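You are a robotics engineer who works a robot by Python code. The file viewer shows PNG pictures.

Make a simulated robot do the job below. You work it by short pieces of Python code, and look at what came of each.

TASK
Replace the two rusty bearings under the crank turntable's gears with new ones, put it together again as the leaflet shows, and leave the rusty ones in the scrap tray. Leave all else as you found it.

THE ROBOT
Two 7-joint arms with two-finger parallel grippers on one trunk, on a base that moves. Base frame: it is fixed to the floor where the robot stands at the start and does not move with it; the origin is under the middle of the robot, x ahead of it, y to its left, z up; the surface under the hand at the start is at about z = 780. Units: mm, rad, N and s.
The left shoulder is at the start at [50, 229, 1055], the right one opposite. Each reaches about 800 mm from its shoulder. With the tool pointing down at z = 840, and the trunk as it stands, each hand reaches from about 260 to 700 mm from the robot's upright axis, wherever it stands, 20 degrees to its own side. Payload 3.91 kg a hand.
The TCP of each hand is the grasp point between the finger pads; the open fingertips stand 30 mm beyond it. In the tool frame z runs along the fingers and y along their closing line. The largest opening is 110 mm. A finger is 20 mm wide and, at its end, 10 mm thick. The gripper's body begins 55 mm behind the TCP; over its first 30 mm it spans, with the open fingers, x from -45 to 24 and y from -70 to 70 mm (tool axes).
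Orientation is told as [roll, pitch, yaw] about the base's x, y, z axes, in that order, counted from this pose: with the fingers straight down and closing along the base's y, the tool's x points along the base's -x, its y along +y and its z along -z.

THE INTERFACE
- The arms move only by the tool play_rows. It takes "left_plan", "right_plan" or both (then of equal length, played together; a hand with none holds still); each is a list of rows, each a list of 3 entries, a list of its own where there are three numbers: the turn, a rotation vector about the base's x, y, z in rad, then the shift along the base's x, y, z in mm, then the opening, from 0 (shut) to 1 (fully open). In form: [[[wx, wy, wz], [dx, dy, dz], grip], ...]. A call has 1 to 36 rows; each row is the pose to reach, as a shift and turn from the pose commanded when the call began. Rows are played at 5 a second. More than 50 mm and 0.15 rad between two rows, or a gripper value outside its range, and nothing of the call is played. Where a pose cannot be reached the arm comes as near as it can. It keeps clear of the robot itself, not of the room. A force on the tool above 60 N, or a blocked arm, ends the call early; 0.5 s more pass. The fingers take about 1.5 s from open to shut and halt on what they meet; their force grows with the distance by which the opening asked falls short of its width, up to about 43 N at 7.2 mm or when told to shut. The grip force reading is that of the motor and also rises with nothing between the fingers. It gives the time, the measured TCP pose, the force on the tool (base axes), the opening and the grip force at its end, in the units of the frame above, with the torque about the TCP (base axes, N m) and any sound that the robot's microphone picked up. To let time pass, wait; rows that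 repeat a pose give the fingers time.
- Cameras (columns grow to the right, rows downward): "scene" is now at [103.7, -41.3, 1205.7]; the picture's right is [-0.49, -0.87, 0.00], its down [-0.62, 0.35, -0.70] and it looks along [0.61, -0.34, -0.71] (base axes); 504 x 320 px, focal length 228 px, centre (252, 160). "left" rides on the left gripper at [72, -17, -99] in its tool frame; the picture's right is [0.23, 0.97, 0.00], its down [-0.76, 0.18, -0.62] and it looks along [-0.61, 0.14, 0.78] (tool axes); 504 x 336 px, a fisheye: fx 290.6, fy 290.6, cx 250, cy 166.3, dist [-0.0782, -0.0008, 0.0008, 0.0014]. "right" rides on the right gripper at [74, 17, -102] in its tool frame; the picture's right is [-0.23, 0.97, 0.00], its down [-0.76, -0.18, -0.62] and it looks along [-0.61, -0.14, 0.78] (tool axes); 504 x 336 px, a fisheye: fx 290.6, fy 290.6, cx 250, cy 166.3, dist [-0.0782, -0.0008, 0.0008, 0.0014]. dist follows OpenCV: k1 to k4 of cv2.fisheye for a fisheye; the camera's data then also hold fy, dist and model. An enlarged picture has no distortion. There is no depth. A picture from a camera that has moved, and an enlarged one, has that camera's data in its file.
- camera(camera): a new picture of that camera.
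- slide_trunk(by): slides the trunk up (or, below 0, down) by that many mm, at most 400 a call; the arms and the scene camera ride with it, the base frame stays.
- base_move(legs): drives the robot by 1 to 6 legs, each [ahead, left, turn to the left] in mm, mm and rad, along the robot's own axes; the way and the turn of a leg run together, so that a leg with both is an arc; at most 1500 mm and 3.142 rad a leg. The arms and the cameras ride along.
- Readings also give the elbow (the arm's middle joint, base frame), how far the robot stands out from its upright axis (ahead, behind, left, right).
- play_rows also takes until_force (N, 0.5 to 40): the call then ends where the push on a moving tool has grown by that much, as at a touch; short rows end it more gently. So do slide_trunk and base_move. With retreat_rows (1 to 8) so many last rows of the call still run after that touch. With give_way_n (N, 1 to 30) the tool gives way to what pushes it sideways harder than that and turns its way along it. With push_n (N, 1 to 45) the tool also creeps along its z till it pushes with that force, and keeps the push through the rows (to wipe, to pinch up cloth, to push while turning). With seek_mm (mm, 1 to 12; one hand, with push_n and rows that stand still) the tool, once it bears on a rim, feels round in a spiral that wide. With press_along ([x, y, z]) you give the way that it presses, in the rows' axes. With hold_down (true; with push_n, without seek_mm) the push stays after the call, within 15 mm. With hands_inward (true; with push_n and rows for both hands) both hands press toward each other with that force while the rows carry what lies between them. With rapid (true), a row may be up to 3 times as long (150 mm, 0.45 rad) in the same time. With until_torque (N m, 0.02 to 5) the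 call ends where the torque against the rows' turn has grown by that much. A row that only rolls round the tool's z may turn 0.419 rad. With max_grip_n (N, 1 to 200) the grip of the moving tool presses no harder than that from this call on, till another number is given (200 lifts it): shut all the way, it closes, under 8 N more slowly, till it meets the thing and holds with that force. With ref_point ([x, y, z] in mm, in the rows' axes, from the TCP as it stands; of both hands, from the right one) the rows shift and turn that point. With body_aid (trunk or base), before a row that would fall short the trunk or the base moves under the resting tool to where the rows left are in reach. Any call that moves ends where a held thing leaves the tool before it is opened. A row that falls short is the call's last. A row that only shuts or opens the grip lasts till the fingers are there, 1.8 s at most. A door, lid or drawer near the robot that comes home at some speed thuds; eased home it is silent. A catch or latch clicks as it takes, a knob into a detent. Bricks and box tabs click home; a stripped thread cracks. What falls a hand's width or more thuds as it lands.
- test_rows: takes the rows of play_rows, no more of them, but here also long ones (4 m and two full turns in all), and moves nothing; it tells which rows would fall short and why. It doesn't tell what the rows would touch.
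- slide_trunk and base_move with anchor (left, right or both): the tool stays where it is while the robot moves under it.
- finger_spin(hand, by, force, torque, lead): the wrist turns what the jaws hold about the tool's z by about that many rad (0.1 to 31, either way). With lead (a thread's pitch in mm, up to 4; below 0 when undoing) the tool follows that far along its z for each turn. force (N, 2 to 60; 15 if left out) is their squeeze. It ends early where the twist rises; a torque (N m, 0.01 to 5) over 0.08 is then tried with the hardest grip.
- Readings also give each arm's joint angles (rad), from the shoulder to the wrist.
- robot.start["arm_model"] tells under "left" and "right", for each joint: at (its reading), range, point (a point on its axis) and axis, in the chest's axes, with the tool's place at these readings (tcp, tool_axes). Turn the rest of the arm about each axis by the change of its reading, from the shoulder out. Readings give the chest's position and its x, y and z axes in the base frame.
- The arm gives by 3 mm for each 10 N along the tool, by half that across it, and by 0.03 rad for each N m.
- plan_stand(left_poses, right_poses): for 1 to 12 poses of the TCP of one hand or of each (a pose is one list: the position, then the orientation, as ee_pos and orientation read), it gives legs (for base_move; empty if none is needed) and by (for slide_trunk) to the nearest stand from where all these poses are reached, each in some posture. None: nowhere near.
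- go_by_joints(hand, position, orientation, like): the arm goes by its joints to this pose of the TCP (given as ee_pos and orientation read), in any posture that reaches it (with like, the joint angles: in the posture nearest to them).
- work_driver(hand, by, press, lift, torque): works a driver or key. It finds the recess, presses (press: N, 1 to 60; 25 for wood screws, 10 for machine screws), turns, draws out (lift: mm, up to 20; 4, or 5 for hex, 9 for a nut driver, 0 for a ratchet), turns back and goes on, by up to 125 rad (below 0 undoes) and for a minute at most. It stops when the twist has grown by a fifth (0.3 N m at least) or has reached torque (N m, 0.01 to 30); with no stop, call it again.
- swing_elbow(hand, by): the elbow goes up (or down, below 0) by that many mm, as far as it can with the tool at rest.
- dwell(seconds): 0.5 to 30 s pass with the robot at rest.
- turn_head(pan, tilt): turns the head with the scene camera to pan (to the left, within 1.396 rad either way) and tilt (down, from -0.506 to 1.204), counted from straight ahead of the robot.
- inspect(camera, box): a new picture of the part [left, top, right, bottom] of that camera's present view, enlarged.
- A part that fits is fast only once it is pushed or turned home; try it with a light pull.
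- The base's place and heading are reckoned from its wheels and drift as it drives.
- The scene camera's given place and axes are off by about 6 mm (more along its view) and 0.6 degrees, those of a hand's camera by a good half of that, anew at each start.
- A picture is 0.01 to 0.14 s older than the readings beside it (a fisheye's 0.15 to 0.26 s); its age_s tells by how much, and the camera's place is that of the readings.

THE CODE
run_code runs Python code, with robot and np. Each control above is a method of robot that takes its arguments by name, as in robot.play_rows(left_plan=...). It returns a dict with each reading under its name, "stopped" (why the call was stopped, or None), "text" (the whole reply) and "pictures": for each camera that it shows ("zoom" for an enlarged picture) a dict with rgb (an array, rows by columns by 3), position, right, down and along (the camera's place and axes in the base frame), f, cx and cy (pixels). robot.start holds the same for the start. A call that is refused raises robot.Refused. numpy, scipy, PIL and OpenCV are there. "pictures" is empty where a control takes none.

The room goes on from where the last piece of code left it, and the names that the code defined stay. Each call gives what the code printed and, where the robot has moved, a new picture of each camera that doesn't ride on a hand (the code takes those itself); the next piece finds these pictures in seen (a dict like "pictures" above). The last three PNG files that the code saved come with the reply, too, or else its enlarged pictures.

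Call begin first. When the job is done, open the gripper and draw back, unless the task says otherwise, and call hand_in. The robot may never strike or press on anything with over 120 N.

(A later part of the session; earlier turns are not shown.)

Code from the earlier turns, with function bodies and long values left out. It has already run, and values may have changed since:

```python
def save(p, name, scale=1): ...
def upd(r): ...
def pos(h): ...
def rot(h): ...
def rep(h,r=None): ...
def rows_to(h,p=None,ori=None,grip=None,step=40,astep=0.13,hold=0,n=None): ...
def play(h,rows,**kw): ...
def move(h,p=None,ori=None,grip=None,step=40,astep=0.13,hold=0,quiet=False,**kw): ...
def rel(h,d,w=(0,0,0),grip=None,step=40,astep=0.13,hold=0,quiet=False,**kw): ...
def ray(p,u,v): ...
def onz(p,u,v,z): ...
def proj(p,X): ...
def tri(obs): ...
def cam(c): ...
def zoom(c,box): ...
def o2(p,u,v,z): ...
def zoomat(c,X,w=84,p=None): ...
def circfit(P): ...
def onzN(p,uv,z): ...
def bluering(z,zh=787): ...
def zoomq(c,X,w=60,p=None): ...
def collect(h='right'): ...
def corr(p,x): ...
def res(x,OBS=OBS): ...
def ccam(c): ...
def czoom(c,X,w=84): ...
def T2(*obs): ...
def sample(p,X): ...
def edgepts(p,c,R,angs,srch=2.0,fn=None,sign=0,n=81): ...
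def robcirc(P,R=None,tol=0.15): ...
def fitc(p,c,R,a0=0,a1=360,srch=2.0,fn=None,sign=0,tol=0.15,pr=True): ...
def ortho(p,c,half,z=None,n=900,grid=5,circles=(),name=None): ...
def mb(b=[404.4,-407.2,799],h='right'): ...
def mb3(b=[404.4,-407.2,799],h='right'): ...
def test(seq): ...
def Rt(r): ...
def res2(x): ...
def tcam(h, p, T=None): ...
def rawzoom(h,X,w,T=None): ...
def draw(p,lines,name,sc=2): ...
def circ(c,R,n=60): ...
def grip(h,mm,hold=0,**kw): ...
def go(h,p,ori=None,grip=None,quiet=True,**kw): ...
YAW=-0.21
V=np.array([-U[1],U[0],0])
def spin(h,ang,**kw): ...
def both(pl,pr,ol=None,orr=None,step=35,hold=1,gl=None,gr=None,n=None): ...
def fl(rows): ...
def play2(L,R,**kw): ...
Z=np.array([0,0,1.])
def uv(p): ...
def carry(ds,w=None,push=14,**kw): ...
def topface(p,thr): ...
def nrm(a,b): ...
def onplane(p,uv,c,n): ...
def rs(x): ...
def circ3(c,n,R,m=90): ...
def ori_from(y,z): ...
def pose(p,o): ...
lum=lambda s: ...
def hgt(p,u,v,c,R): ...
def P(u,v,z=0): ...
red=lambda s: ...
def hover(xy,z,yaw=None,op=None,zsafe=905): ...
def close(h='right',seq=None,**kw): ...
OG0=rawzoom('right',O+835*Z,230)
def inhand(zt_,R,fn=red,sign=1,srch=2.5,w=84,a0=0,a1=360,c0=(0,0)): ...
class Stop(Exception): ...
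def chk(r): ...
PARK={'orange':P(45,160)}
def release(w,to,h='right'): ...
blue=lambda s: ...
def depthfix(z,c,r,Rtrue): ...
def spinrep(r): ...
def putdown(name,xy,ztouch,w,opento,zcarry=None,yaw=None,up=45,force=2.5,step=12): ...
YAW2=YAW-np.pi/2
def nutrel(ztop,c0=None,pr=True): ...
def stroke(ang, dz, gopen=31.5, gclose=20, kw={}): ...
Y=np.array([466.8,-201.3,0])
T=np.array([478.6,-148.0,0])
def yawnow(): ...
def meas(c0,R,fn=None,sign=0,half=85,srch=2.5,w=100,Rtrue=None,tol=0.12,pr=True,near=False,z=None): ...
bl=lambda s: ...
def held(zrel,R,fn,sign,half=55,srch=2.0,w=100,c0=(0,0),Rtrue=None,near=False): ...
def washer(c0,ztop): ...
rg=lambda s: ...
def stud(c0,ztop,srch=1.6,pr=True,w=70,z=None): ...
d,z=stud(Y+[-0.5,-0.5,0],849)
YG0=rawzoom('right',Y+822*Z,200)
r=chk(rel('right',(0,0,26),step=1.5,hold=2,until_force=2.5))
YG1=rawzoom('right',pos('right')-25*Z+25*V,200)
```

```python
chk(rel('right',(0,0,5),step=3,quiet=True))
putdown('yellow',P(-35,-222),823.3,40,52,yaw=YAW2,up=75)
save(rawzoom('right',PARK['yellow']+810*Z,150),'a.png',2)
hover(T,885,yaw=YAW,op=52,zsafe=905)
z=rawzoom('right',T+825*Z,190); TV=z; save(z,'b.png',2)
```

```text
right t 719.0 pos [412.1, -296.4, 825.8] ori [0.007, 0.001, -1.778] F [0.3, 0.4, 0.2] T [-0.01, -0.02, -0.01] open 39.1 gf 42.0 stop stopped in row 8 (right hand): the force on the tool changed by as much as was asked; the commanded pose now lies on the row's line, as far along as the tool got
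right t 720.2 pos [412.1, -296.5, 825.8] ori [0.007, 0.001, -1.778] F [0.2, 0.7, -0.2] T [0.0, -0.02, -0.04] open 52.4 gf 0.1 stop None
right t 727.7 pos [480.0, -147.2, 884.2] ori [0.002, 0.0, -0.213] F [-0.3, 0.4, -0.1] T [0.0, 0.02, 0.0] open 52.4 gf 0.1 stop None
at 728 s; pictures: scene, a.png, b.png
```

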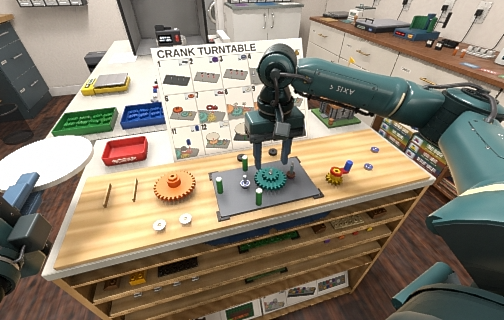

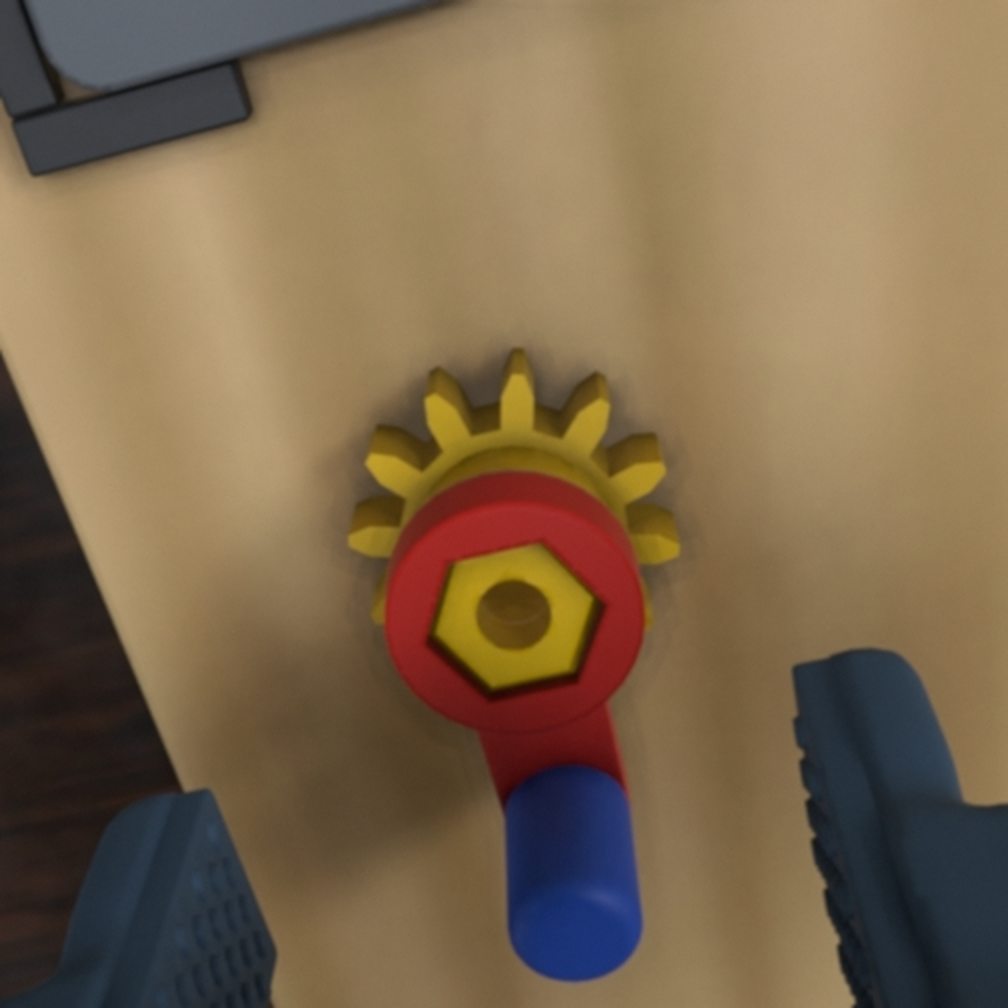

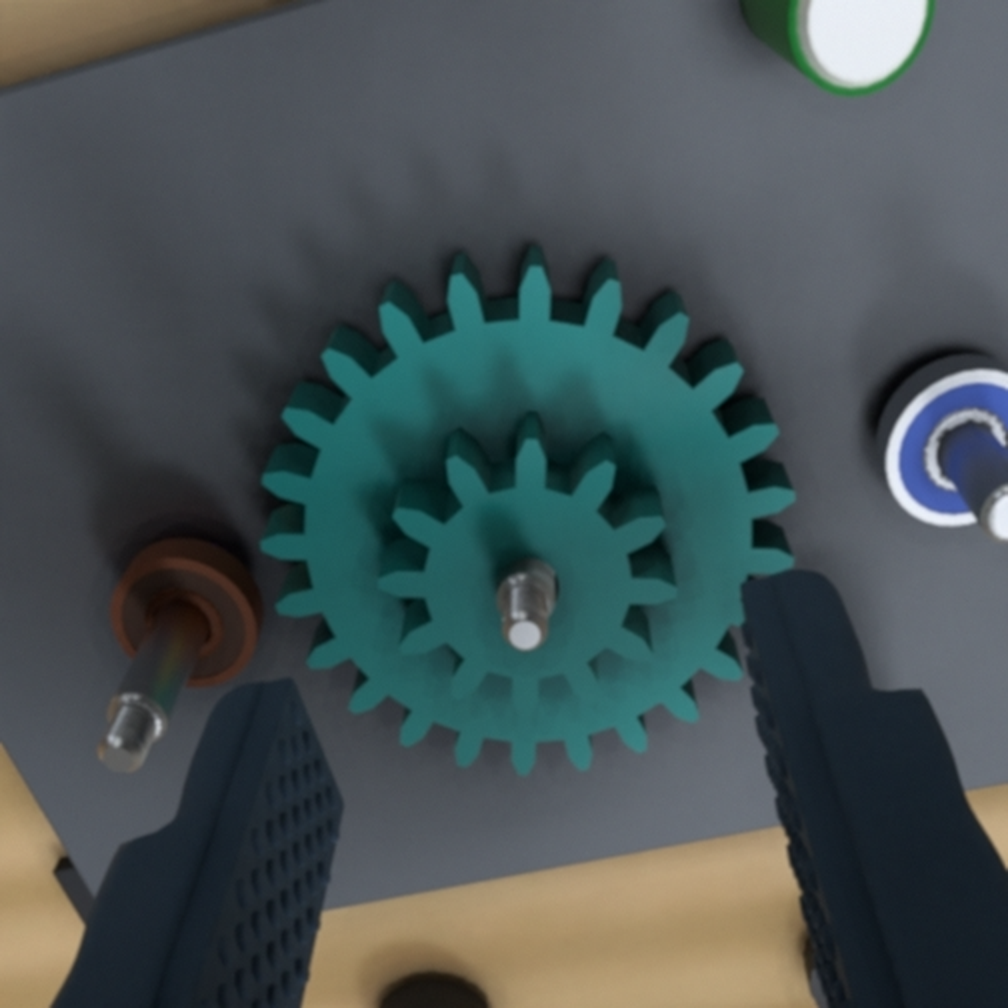

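```python
def phase(z,c,N,r,fn,a0=0,a1=360):
    # angle (deg, base frame) of a tooth's middle, modulo the pitch
    pitch=360/N; n=int((a1-a0)/pitch); a=np.radians(a0+np.arange(n*40)*pitch/40)
    acc=0
    for rr in (r-0.8,r,r+0.8):
        s=fn(sample(z,np.c_[c[0]+rr*np.cos(a),c[1]+rr*np.sin(a),np.full(len(a),c[2])])); ok=~np.isnan(s)
        acc=acc+((s[ok]-s[ok].mean())*np.exp(1j*N*a[ok])).sum()/ok.sum()
    return (np.degrees(np.angle(acc))/N)%pitch, abs(acc)/3
gr=lambda s:s[:,1]-s[:,0]
cT=(o2(TV,380,582,827)+o2(TV,677,590,827))/2; print(cT,cT-TV['tcp'],np.linalg.norm(o2(TV,380,582,827)-o2(TV,677,590,827)),o2(TV,524,634,839))
print('teal big phase',phase(TV,np.r_[cT[:2],816],24,36,gr), 'small',phase(TV,cT,12,18,gr,110,230), 'V angle',np.degrees(np.arctan2(V[1],V[0])))
print('orange phase',phase(OG0,np.r_[492.6,-85.8,827],30,45,red,80,260))
d=cT-TV['tcp']
rel('right',(d[0],d[1],848-TV['tcp'][2]),step=4,hold=1,until_force=3)
z=rawzoom('right',T+825*Z,190); save(z,'a.png',2)
```

```text
[ 479.57 -146.57  827.  ] [ -1.42   0.17 -57.02] 41.425950699437536 [ 480.23 -147.49  839.  ]
teal big phase (np.float64(3.0384450942324315), np.float64(16.35768401592006)) small (np.float64(3.885557065495243), np.float64(13.12982341837366)) V angle 78.19706942030504
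orange phase (np.float64(5.975792235061054), np.float64(38.90070141622517))
right t 730.1 pos [477.5, -149.8, 848.8] ori [0.002, 0.0, -0.213] F [-0.3, -0.1, 0.1] T [-0.01, -0.02, -0.01] open 52.4 gf 0.2 stop None
at 730 s; pictures: scene, a.png
```

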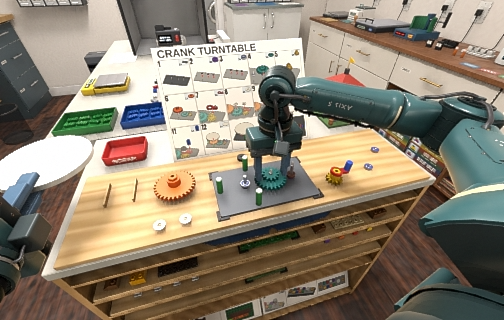

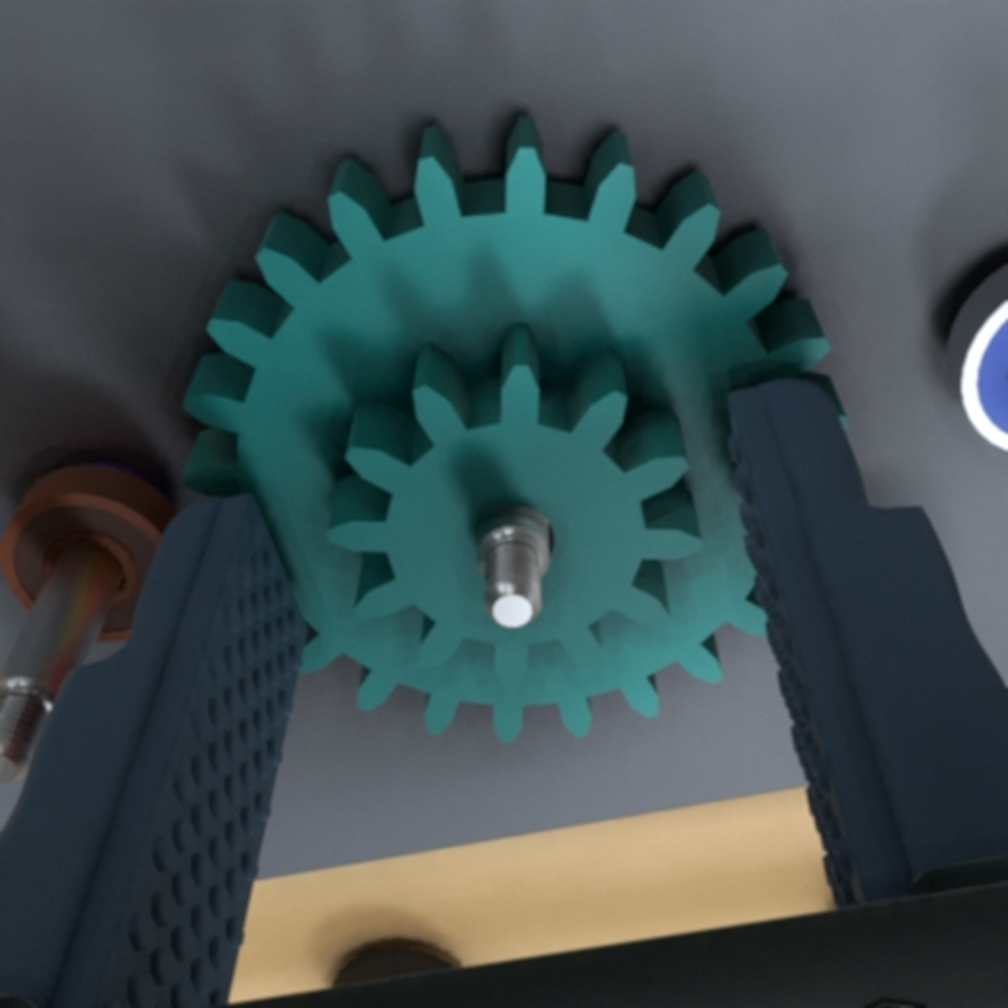

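```python
cT=(o2(z,329,535,827)+o2(z,700,545,827))/2; d=cT-z['tcp']; print(cT,d,np.linalg.norm(o2(z,329,535,827)-o2(z,700,545,827)))
rel('right',(d[0],d[1],-0.5),hold=1)
close(seq=[46,42,38,34])
TG0=rawzoom('right',T+825*Z,230); TGpose=(pos('right'),rot('right'))
r=chk(rel('right',(0,0,4),step=0.7,hold=3,until_force=2.5)); print(r.get('right_mean force'))
r=chk(rel('right',(0,0,20),step=1.5,hold=2,until_force=2.5))
r=chk(rel('right',(0,0,30),step=1.5,hold=2,until_force=2.5))
save(zoomat('scene',T+835*Z,84),'b.png',2)
TG1=rawzoom('right',pos('right')-25*Z,230); save(TG1,'a.png',2)
```

```text
[ 477.71 -146.52  827.  ] [ -1.22   1.82 -21.27] 40.87554972486494
right t 730.7 pos [476.0, -147.2, 846.7] ori [0.002, 0.0, -0.213] F [-0.2, -0.4, 0.6] T [-0.02, 0.03, -0.01] open 52.4 gf 0.0 stop None
right t 732.7 pos [476.8, -146.5, 848.9] ori [-0.001, 0.005, -0.213] F [-0.3, -0.8, 0.7] T [-0.02, 0.02, 0.0] open 38.9 gf 42.5 stop None
   mean [-0.41, -0.82, 0.31]
right t 734.6 pos [476.4, -146.1, 850.5] ori [-0.001, 0.005, -0.213] F [-0.7, -1.2, 0.1] T [-0.02, 0.02, 0.01] open 38.9 gf 42.6 stop stopped in row 7 (right hand): the force on the tool changed by as much as was asked; the commanded pose now lies on the row's line, as far along as the tool got
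Traceback (most recent call last):
  File "code88", line 6, in <module>
    r=chk(rel('right',(0,0,4),step=0.7,hold=3,until_force=2.5)); print(r.get('right_mean force'))
  File "code55", line 4, in chk
    if r['stopped']: raise Stop(r['stopped'])
                     ^^^^^^^^^^^^^^^^^^^^^^^^
Stop: stopped in row 7 (right hand): the force on the tool changed by as much as was asked; the commanded pose now lies on the row's line, as far along as the tool got
at 735 s; pictures: scene, 1025_zoom.png
```

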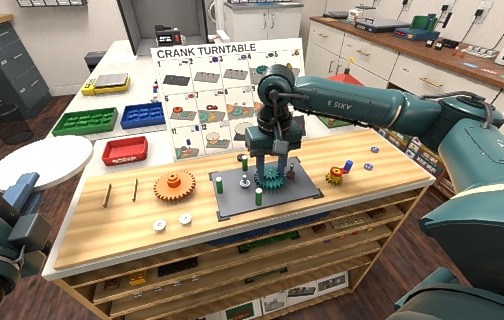

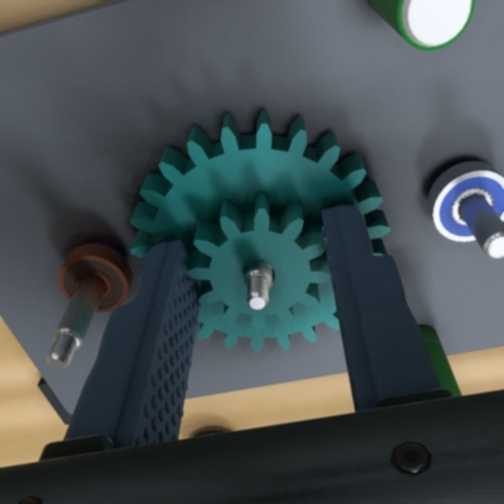

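```python
for k in range(4):
    r=rel('right',(0,0,1.5),step=0.5,hold=3,quiet=True); print(r['right_ee_pos'],r.get('right_mean force'),r['right_wrist_torque'])
    if r['right_mean force'][2]<-2.2: break
save(zoomat('scene',T+825*Z,84),'b.png',2)
save(rawzoom('right',pos('right')-25*Z,200),'a.png',2)
```

```text
[476.6, -146.9, 851.8] [-0.46, -0.31, -0.67] [0.02, 0.0, -0.01]
[477.3, -147.0, 854.2] [0.05, -0.15, -0.02] [0.01, -0.01, 0.05]
[477.6, -145.8, 856.9] [-1.8, -2.72, -1.8] [-0.09, 0.06, -0.01]
[477.6, -145.8, 857.3] [-1.86, -2.65, -1.26] [-0.04, 0.05, -0.03]
at 740 s; pictures: scene, b.png, a.png
```

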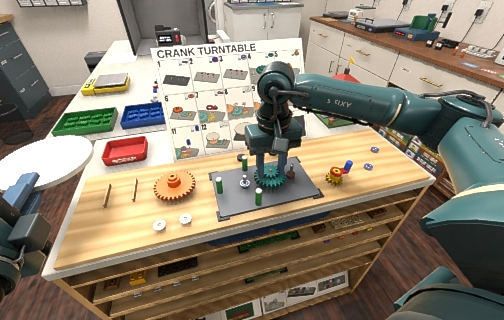

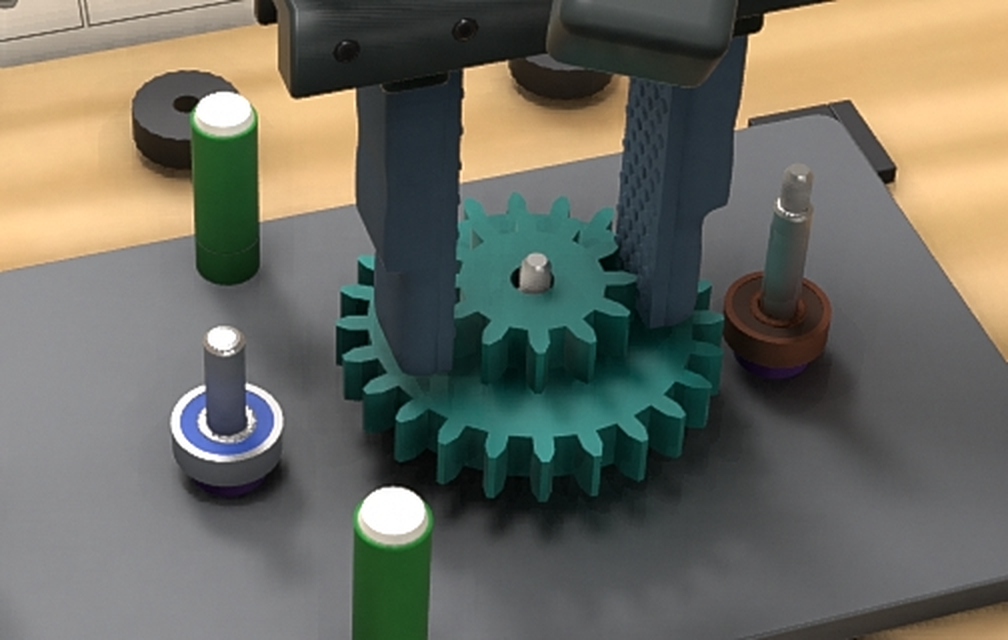

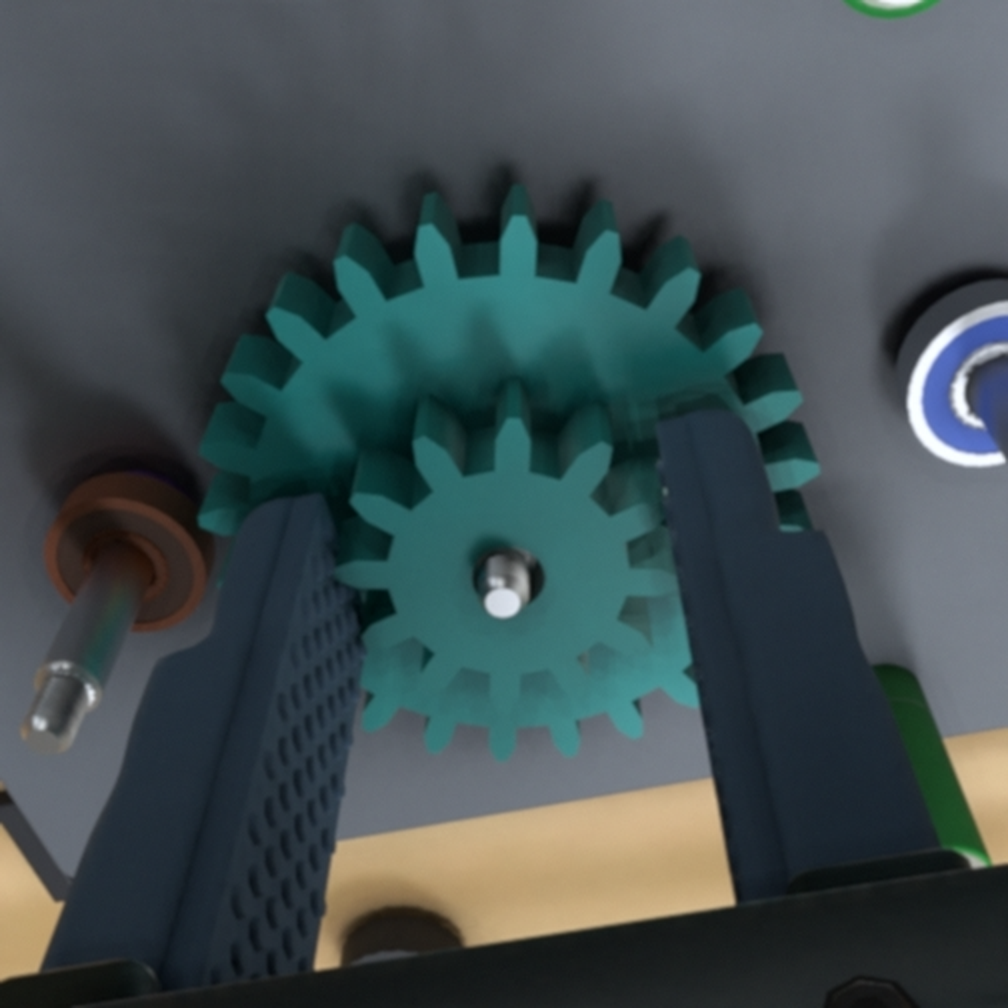

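```python
rel('right',(-0.3,-0.6,0),hold=2)
r=chk(rel('right',(0,0,16),step=1.5,hold=2,until_force=4))
r=chk(rel('right',(0,0,32),step=1.5,hold=2,until_force=4))
save(zoomat('scene',T+835*Z,84),'b.png',2)
TG1=rawzoom('right',pos('right')-25*Z,230); save(TG1,'a.png',2)
```

```text
right t 740.5 pos [476.5, -147.2, 855.7] ori [-0.001, 0.004, -0.212] F [-0.4, 0.7, -0.4] T [-0.01, 0.02, 0.0] open 38.9 gf 42.4 stop None
right t 743.3 pos [475.7, -148.0, 872.5] ori [-0.001, 0.004, -0.212] F [0.5, -0.4, -1.2] T [0.01, 0.0, 0.0] open 38.9 gf 42.5 stop None
right t 748.3 pos [476.0, -147.0, 905.0] ori [-0.001, 0.003, -0.214] F [-0.1, 0.1, -0.4] T [0.04, -0.01, 0.03] open 38.9 gf 42.9 stop None
at 748 s; pictures: scene, b.png, a.png
```

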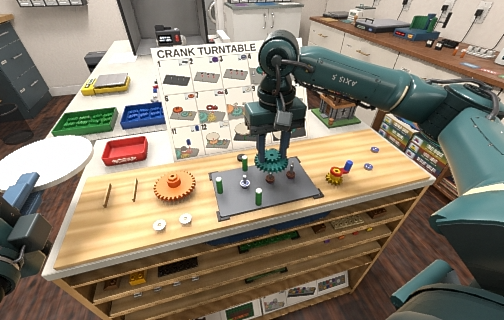

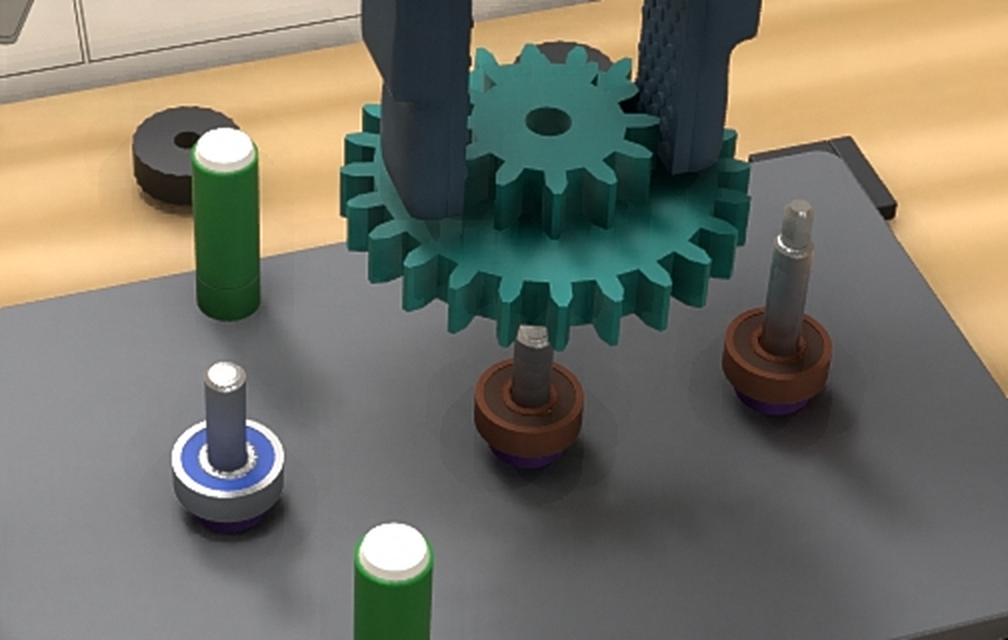

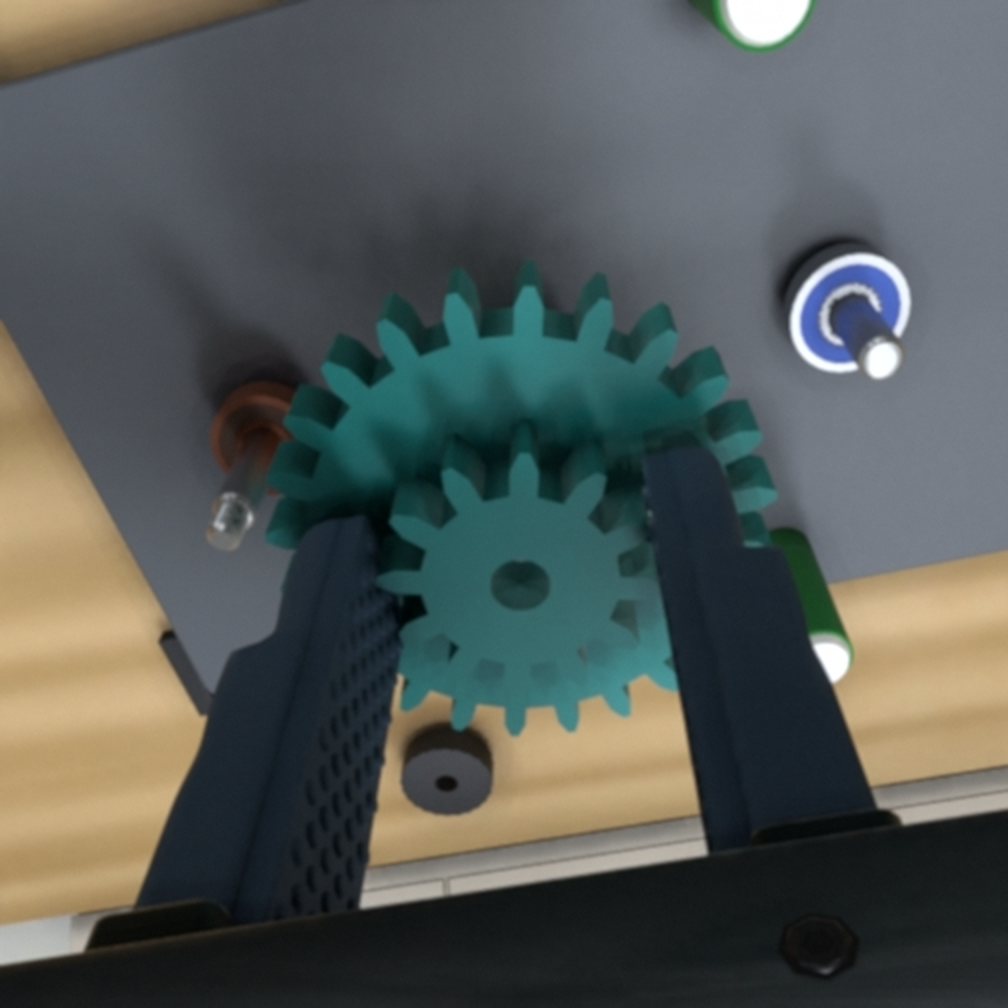

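```python
putdown('teal',P(70,-245),835.3,40,52,yaw=YAW,up=50,force=3)
save(rawzoom('right',PARK['teal']+810*Z,170),'a.png',2)
hover(T,880,yaw=YAW,op=34,zsafe=900)
z=rawzoom('right',T+820*Z,110); RT=z; save(z,'b.png',2)
```

```text
right t 757.6 pos [512.6, -338.1, 835.8] ori [-0.003, -0.002, -0.205] F [0.1, -0.9, 0.8] T [0.03, 0.03, -0.03] open 38.9 gf 42.1 stop stopped in row 13 (right hand): the force on the tool changed by as much as was asked; the commanded pose now lies on the row's line, as far along as the tool got
right t 758.7 pos [511.6, -338.5, 835.6] ori [-0.003, -0.002, -0.205] F [0.2, 0.5, 0.5] T [0.0, 0.0, -0.05] open 52.7 gf 0.0 stop None
right t 764.5 pos [478.4, -147.8, 878.8] ori [0.003, 0.0, -0.205] F [-0.1, -0.4, -0.6] T [0.0, -0.02, 0.0] open 34.4 gf 0.0 stop None
at 765 s; pictures: scene, a.png, b.png
```

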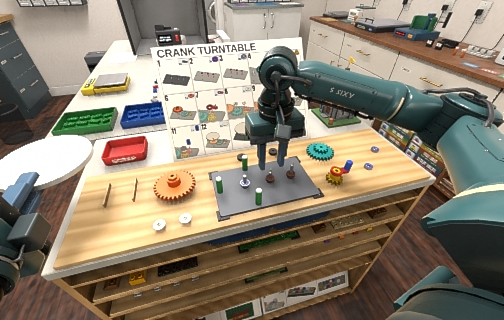

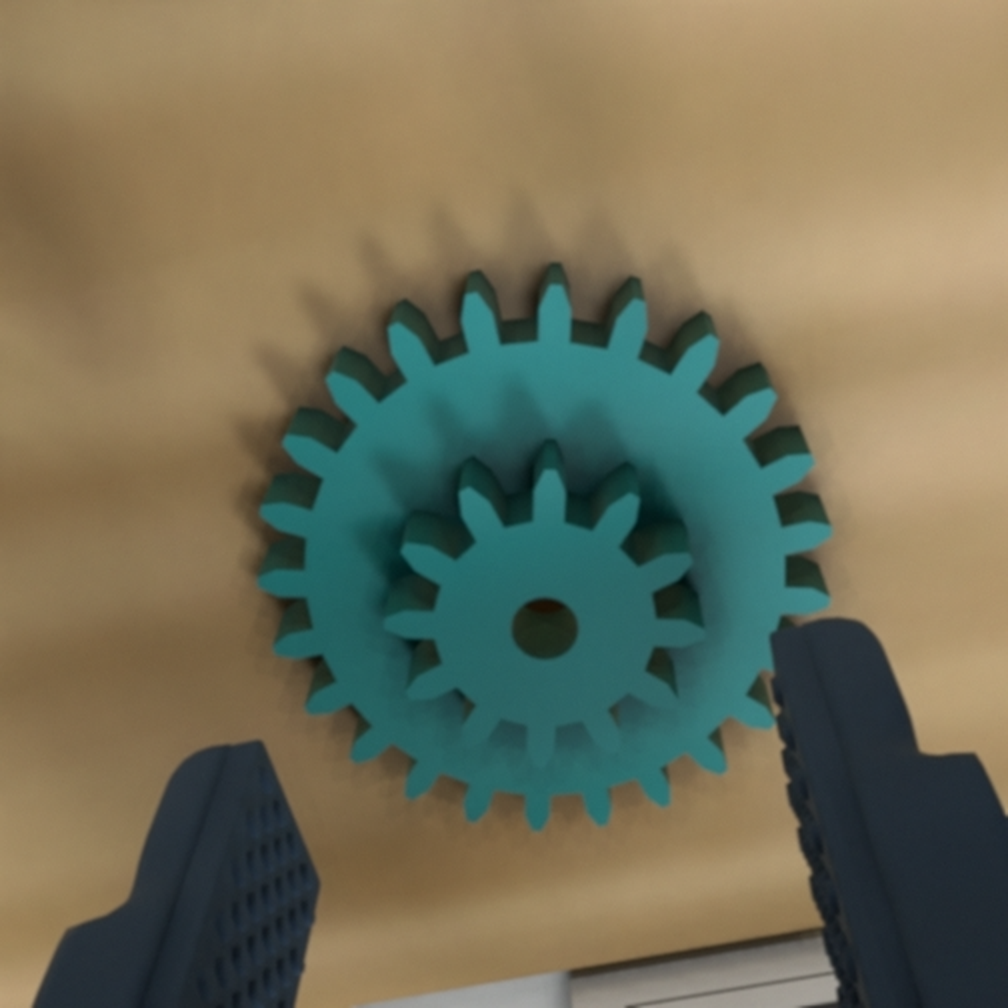

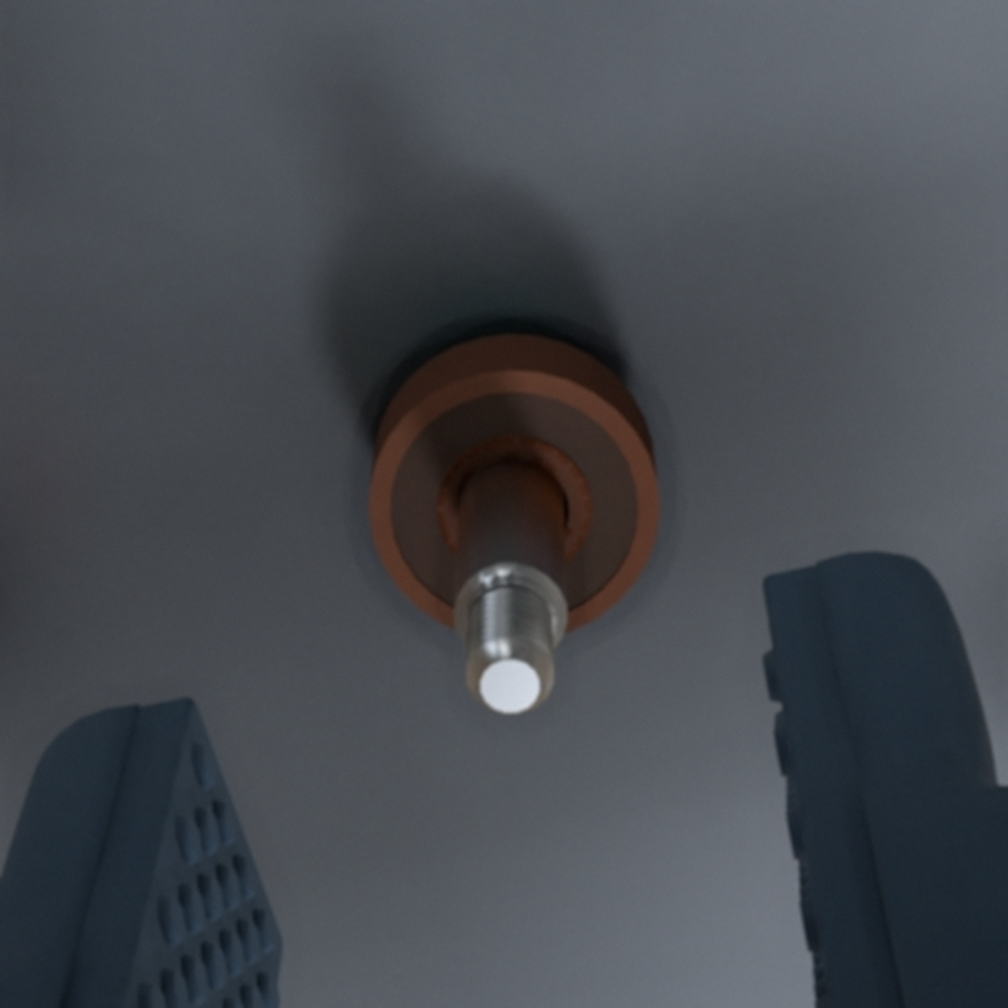

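```python
rb=lambda s:s[:,0]-s[:,2]
def ringm(c0,zt_,fn,sign,R=9.305,half=140,near=True,w=100,z=None,srch=1.4):
    return meas(np.r_[c0[:2],zt_],R,fn,sign,half=half,near=near,w=w,Rtrue=R,z=z,srch=srch,tol=0.08)
d,z=ringm(T,812.5,rb,1,z=RT)
for zz in (839,840,841): print(zz,o2(RT,510,686,zz))
rel('right',(d[0],d[1],-25),step=5,hold=2)
d,z=ringm(T,812.5,rb,1)
rel('right',(d[0],d[1],d[2]+23.5),step=4,hold=2,until_force=4)
d,z=ringm(T,812.5,rb,1)
if np.linalg.norm(d[:2])>0.7: rel('right',(d[0],d[1],0),hold=2); d,z=ringm(T,812.5,rb,1)
close(seq=[28,24,20,16])
for k in range(3):
    r=rel('right',(0,0,1.2),step=0.4,hold=3,quiet=True); print(r['right_ee_pos'],r.get('right_mean force'),r['right_wrist_torque'])
    if r['right_mean force'][2]<-2.2: break
save(zoomat('scene',T+815*Z,84),'b.png',2)
```

```text
circle [ 479.75 -147.88] z 812.5 R 9.50 e 0.040 115 / 140
   X [ 478.24 -147.15  816.06] rel [ -1.48   0.61 -63.39]
839 [ 480.03 -148.07  839.  ]
840 [ 479.52 -147.82  840.  ]
841 [ 479.02 -147.58  841.  ]
right t 766.2 pos [476.6, -148.7, 855.0] ori [0.003, -0.002, -0.205] F [0.3, 0.3, 0.5] T [-0.03, -0.01, -0.01] open 34.4 gf 0.1 stop None
circle [ 479.63 -147.87] z 812.5 R 9.54 e 0.039 127 / 140
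   X [ 477.75 -146.99  816.19] rel [ -0.32   1.24 -38.94]
right t 767.6 pos [476.9, -147.0, 839.9] ori [0.003, 0.0, -0.205] F [0.1, -0.7, -0.2] T [0.0, -0.02, -0.05] open 34.4 gf 0.1 stop None
circle [ 479.49 -148.03] z 812.5 R 9.51 e 0.036 135 / 140
   X [ 477.85 -147.22  815.39] rel [ -0.27  -0.32 -23.86]
right t 769.6 pos [476.5, -148.2, 838.7] ori [0.005, 0.0, -0.205] F [-0.3, -0.4, 0.2] T [0.01, 0.02, -0.02] open 20.8 gf 42.9 stop None
   mean [-0.39, -0.21, -0.01]
[476.3, -147.6, 839.3] [-0.62, -0.16, 0.13] [-0.04, 0.02, 0.01]
[477.2, -147.2, 841.3] [-1.01, -1.54, 0.11] [-0.1, 0.06, 0.0]
[477.6, -146.2, 842.7] [-1.04, -0.34, -0.3] [0.0, 0.01, -0.02]
at 774 s; pictures: scene, b.png
```

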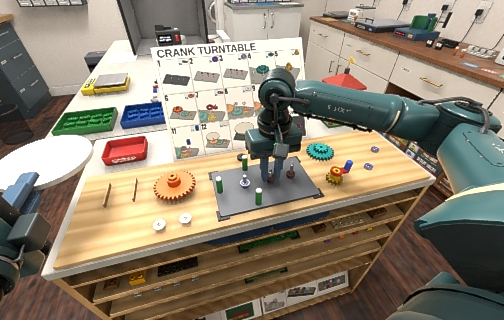

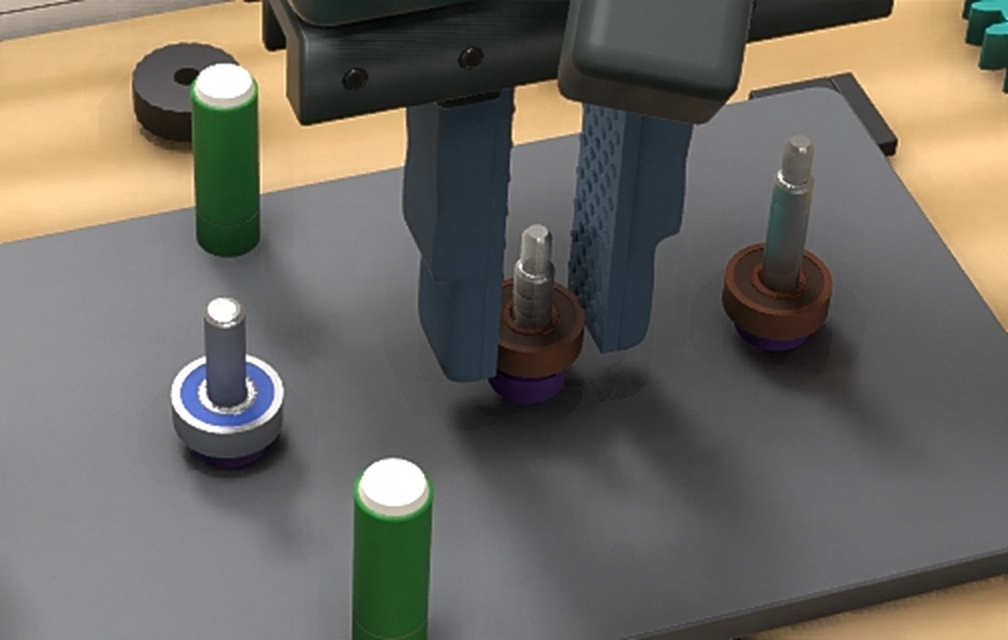

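```python
rel('right',(0,0,-3.4),step=0.7,hold=1); release(22,32)
def ringr(c0,zt_=812.5,w=100):
    return meas(np.r_[c0[:2],zt_],9.5,rb,1,half=140,near=True,w=w,Rtrue=9.5,srch=1.4,tol=0.08)
d,z=ringr(T)
rel('right',(d[0],d[1],d[2]+23.2),step=2,hold=2)
d,z=ringr(T)
close(seq=[28,24,20,16])
d,z=ringr(T)
r=chk(rel('right',(0,0,14),step=1,hold=2,until_force=4))
r=chk(rel('right',(0,0,26),step=1.5,hold=2,until_force=4))
save(zoomat('scene',T+825*Z,84),'b.png',2)
```

```text
right t 774.8 pos [477.6, -145.8, 839.9] ori [0.003, 0.0, -0.205] F [-1.9, -2.4, 1.3] T [-0.07, 0.08, -0.04] open 20.8 gf 42.7 stop None
right t 776.0 pos [478.0, -145.3, 839.8] ori [0.003, 0.0, -0.205] F [0.4, 0.2, -1.0] T [0.02, 0.04, -0.06] open 32.2 gf 0.1 stop None
circle [ 480.2  -147.37] z 812.5 R 9.51 e 0.032 136 / 140
   X [ 480.15 -147.34  812.59] rel [  1.53  -1.69 -27.07]
right t 777.1 pos [478.9, -148.4, 835.2] ori [0.003, 0.0, -0.205] F [-1.8, 0.2, -0.5] T [0.0, 0.01, -0.03] open 32.2 gf 0.1 stop None
circle [ 479.45 -146.88] z 812.5 R 9.48 e 0.032 137 / 140
   X [ 479.63 -146.96  812.19] rel [  0.01   0.74 -22.67]
right t 779.1 pos [479.1, -148.1, 835.2] ori [0.003, 0.002, -0.205] F [0.3, -0.7, -0.4] T [0.0, 0.0, 0.01] open 20.7 gf 42.4 stop None
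   mean [-0.21, 0.1, 0.08]
circle [ 479.27 -147.6 ] z 812.5 R 9.47 e 0.036 120 / 140
   X [ 479.49 -147.7   812.12] rel [ -0.24  -0.27 -22.66]
right t 781.2 pos [477.8, -149.1, 841.3] ori [0.003, 0.002, -0.205] F [0.9, 0.5, 0.1] T [-0.03, 0.0, 0.02] open 20.7 gf 42.0 stop stopped in row 8 (right hand): the force on the tool changed by as much as was asked; the commanded pose now lies on the row's line, as far along as the tool got
Traceback (most recent call last):
  File "code93", line 10, in <module>
    r=chk(rel('right',(0,0,14),step=1,hold=2,until_force=4))
  File "code55", line 4, in chk
    if r['stopped']: raise Stop(r['stopped'])
                     ^^^^^^^^^^^^^^^^^^^^^^^^
Stop: stopped in row 8 (right hand): the force on the tool changed by as much as was asked; the commanded pose now lies on the row's line, as far along as the tool got
at 781 s; pictures: scene, 1075_zoom.png, 1078_zoom.png, 1081_zoom.png
```

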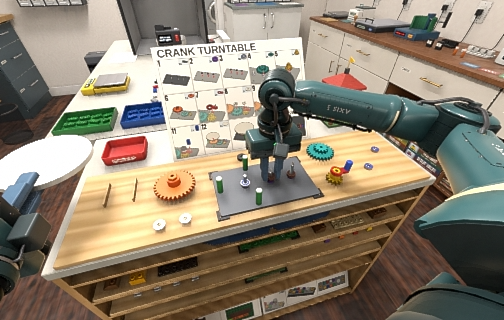

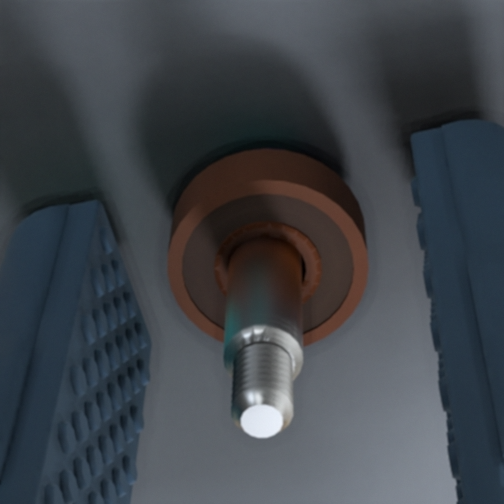

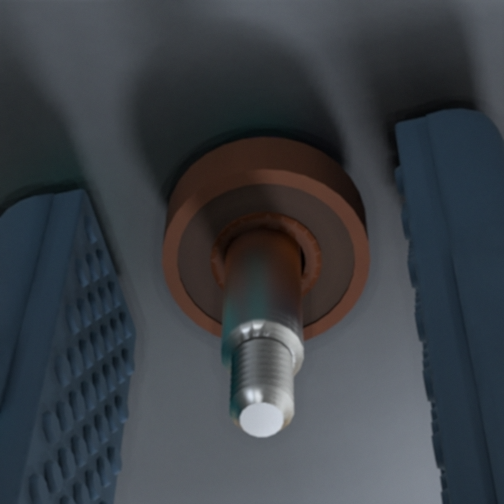

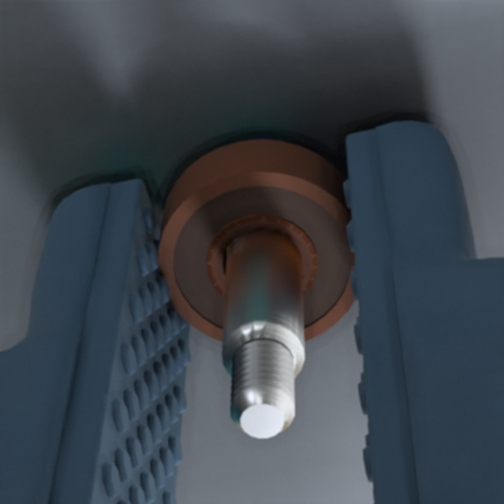

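```python
def slide(dz,stp=2.5,fmax=2.5,pr=True,gain=0.15):
    n=int(np.ceil(abs(dz)/stp)); lat=np.zeros(2); done=0
    for k in range(n):
        r=chk(rel('right',(lat[0],lat[1],dz/n),step=1.0,hold=3,quiet=True)); done+=dz/n
        F=np.array(r['right_mean force'])
        if pr: print('%.1f'%done,r['right_ee_pos'],F,r['right_wrist_torque'])
        lat=np.where(np.abs(F[:2])>0.8,F[:2]*gain,0)
        if -F[2]*np.sign(dz)>fmax+0.4*np.linalg.norm(F[:2]): print('resistance'); return False
    return True
ok=slide(32,3.2)
save(zoomat('scene',T+825*Z,84),'b.png',2)
```

```text
3.2 [479.0, -150.3, 844.0] [ 0.58 -0.13 -0.03] [-0.01, -0.03, -0.03]
6.4 [479.7, -149.1, 847.9] [ 0.07  0.02 -0.29] [0.0, -0.01, 0.01]
9.6 [478.0, -148.1, 850.9] [-0.38  0.33 -0.06] [0.0, 0.0, -0.01]
12.8 [479.6, -148.4, 853.3] [ 0.04 -0.21 -0.31] [0.01, 0.0, 0.0]
16.0 [479.7, -149.5, 855.7] [-0.02  0.05 -0.18] [-0.01, 0.01, -0.01]
19.2 [478.7, -149.2, 860.3] [-0.11  0.12  0.11] [0.02, -0.01, -0.01]
22.4 [478.6, -149.7, 864.6] [ 0.15 -0.05  0.01] [-0.03, 0.01, 0.01]
25.6 [478.9, -148.8, 866.1] [-0.14 -0.29 -0.42] [-0.02, 0.01, -0.03]
28.8 [479.0, -149.0, 868.9] [-0.3   0.42 -0.04] [-0.02, -0.03, 0.03]
32.0 [479.0, -148.8, 872.1] [-0.32  0.09 -0.39] [-0.03, 0.04, 0.03]
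at 796 s; pictures: scene, b.png
```

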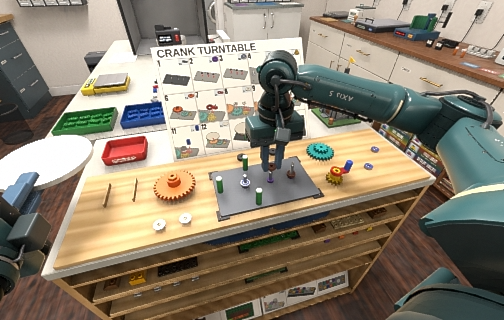

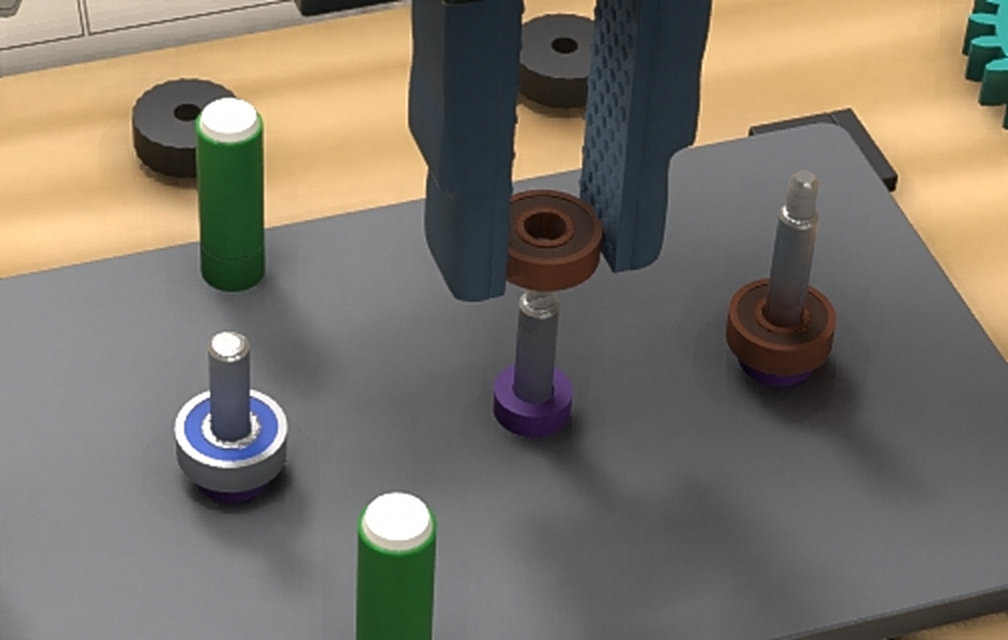

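```python
chk(rel('right',(0,0,18),step=4,quiet=True))
putdown('rust1',P(-28,108),822.3,22,32,yaw=YAW,up=50,force=3)
hover(Y,890,yaw=YAW,op=33,zsafe=900)
d,z=ringr(Y); RY=z; save(z,'a.png',2)
rel('right',(d[0],d[1],-35),step=5,hold=2)
d,z=ringr(Y)
rel('right',(d[0],d[1],d[2]+23),step=4,hold=2,until_force=4)
d,z=ringr(Y)
if np.linalg.norm(d[:2])>0.7: rel('right',(d[0],d[1],0),hold=2); d,z=ringr(Y)
close(seq=[28,24,20,16]); d,z=ringr(Y); save(z,'b.png',2)
```

```text
right t 806.5 pos [487.1, 24.4, 821.4] ori [0.0, 0.0, -0.208] F [0.2, -0.2, 0.2] T [0.0, -0.03, -0.01] open 20.7 gf 42.3 stop stopped in row 13 (right hand): the force on the tool changed by as much as was asked; the commanded pose now lies on the row's line, as far along as the tool got
right t 807.6 pos [487.2, 24.3, 821.4] ori [0.0, 0.002, -0.208] F [-0.2, 0.7, 1.0] T [-0.03, 0.0, 0.01] open 32.4 gf 0.1 stop None
right t 814.2 pos [465.6, -200.0, 889.6] ori [0.0, 0.002, -0.208] F [-0.1, 0.2, 0.3] T [-0.01, 0.0, 0.0] open 32.4 gf 0.0 stop None
circle [ 468.2  -200.53] z 812.5 R 9.48 e 0.038 120 / 140
   X [ 468.38 -200.62  812.06] rel [  2.39  -1.09 -77.54]
right t 816.2 pos [467.0, -202.5, 854.3] ori [0.0, 0.002, -0.208] F [0.2, -0.1, -0.2] T [-0.01, -0.02, -0.01] open 32.4 gf 0.0 stop None
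circle [ 467.9  -201.13] z 812.5 R 9.44 e 0.036 128 / 140
   X [ 468.35 -201.34  811.61] rel [  0.71   0.39 -42.09]
right t 817.8 pos [468.1, -202.3, 836.5] ori [0.0, 0.002, -0.208] F [-0.6, 0.4, 0.7] T [0.01, 0.0, 0.01] open 32.4 gf 0.1 stop None
circle [ 469.39 -202.45] z 812.5 R 9.59 e 0.037 130 / 140
   X [ 468.71 -202.12  813.68] rel [  0.02  -0.43 -22.02]
right t 819.8 pos [468.2, -202.4, 836.7] ori [0.0, 0.002, -0.208] F [-0.5, -0.6, 0.7] T [0.0, 0.0, 0.0] open 20.7 gf 41.9 stop None
   mean [-0.04, 0.21, 0.23]
circle [ 469.26 -202.39] z 812.5 R 9.56 e 0.035 124 / 140
   X [ 468.8  -202.16  813.31] rel [ -0.    -0.42 -22.54]
at 820 s; pictures: scene, a.png, b.png
```

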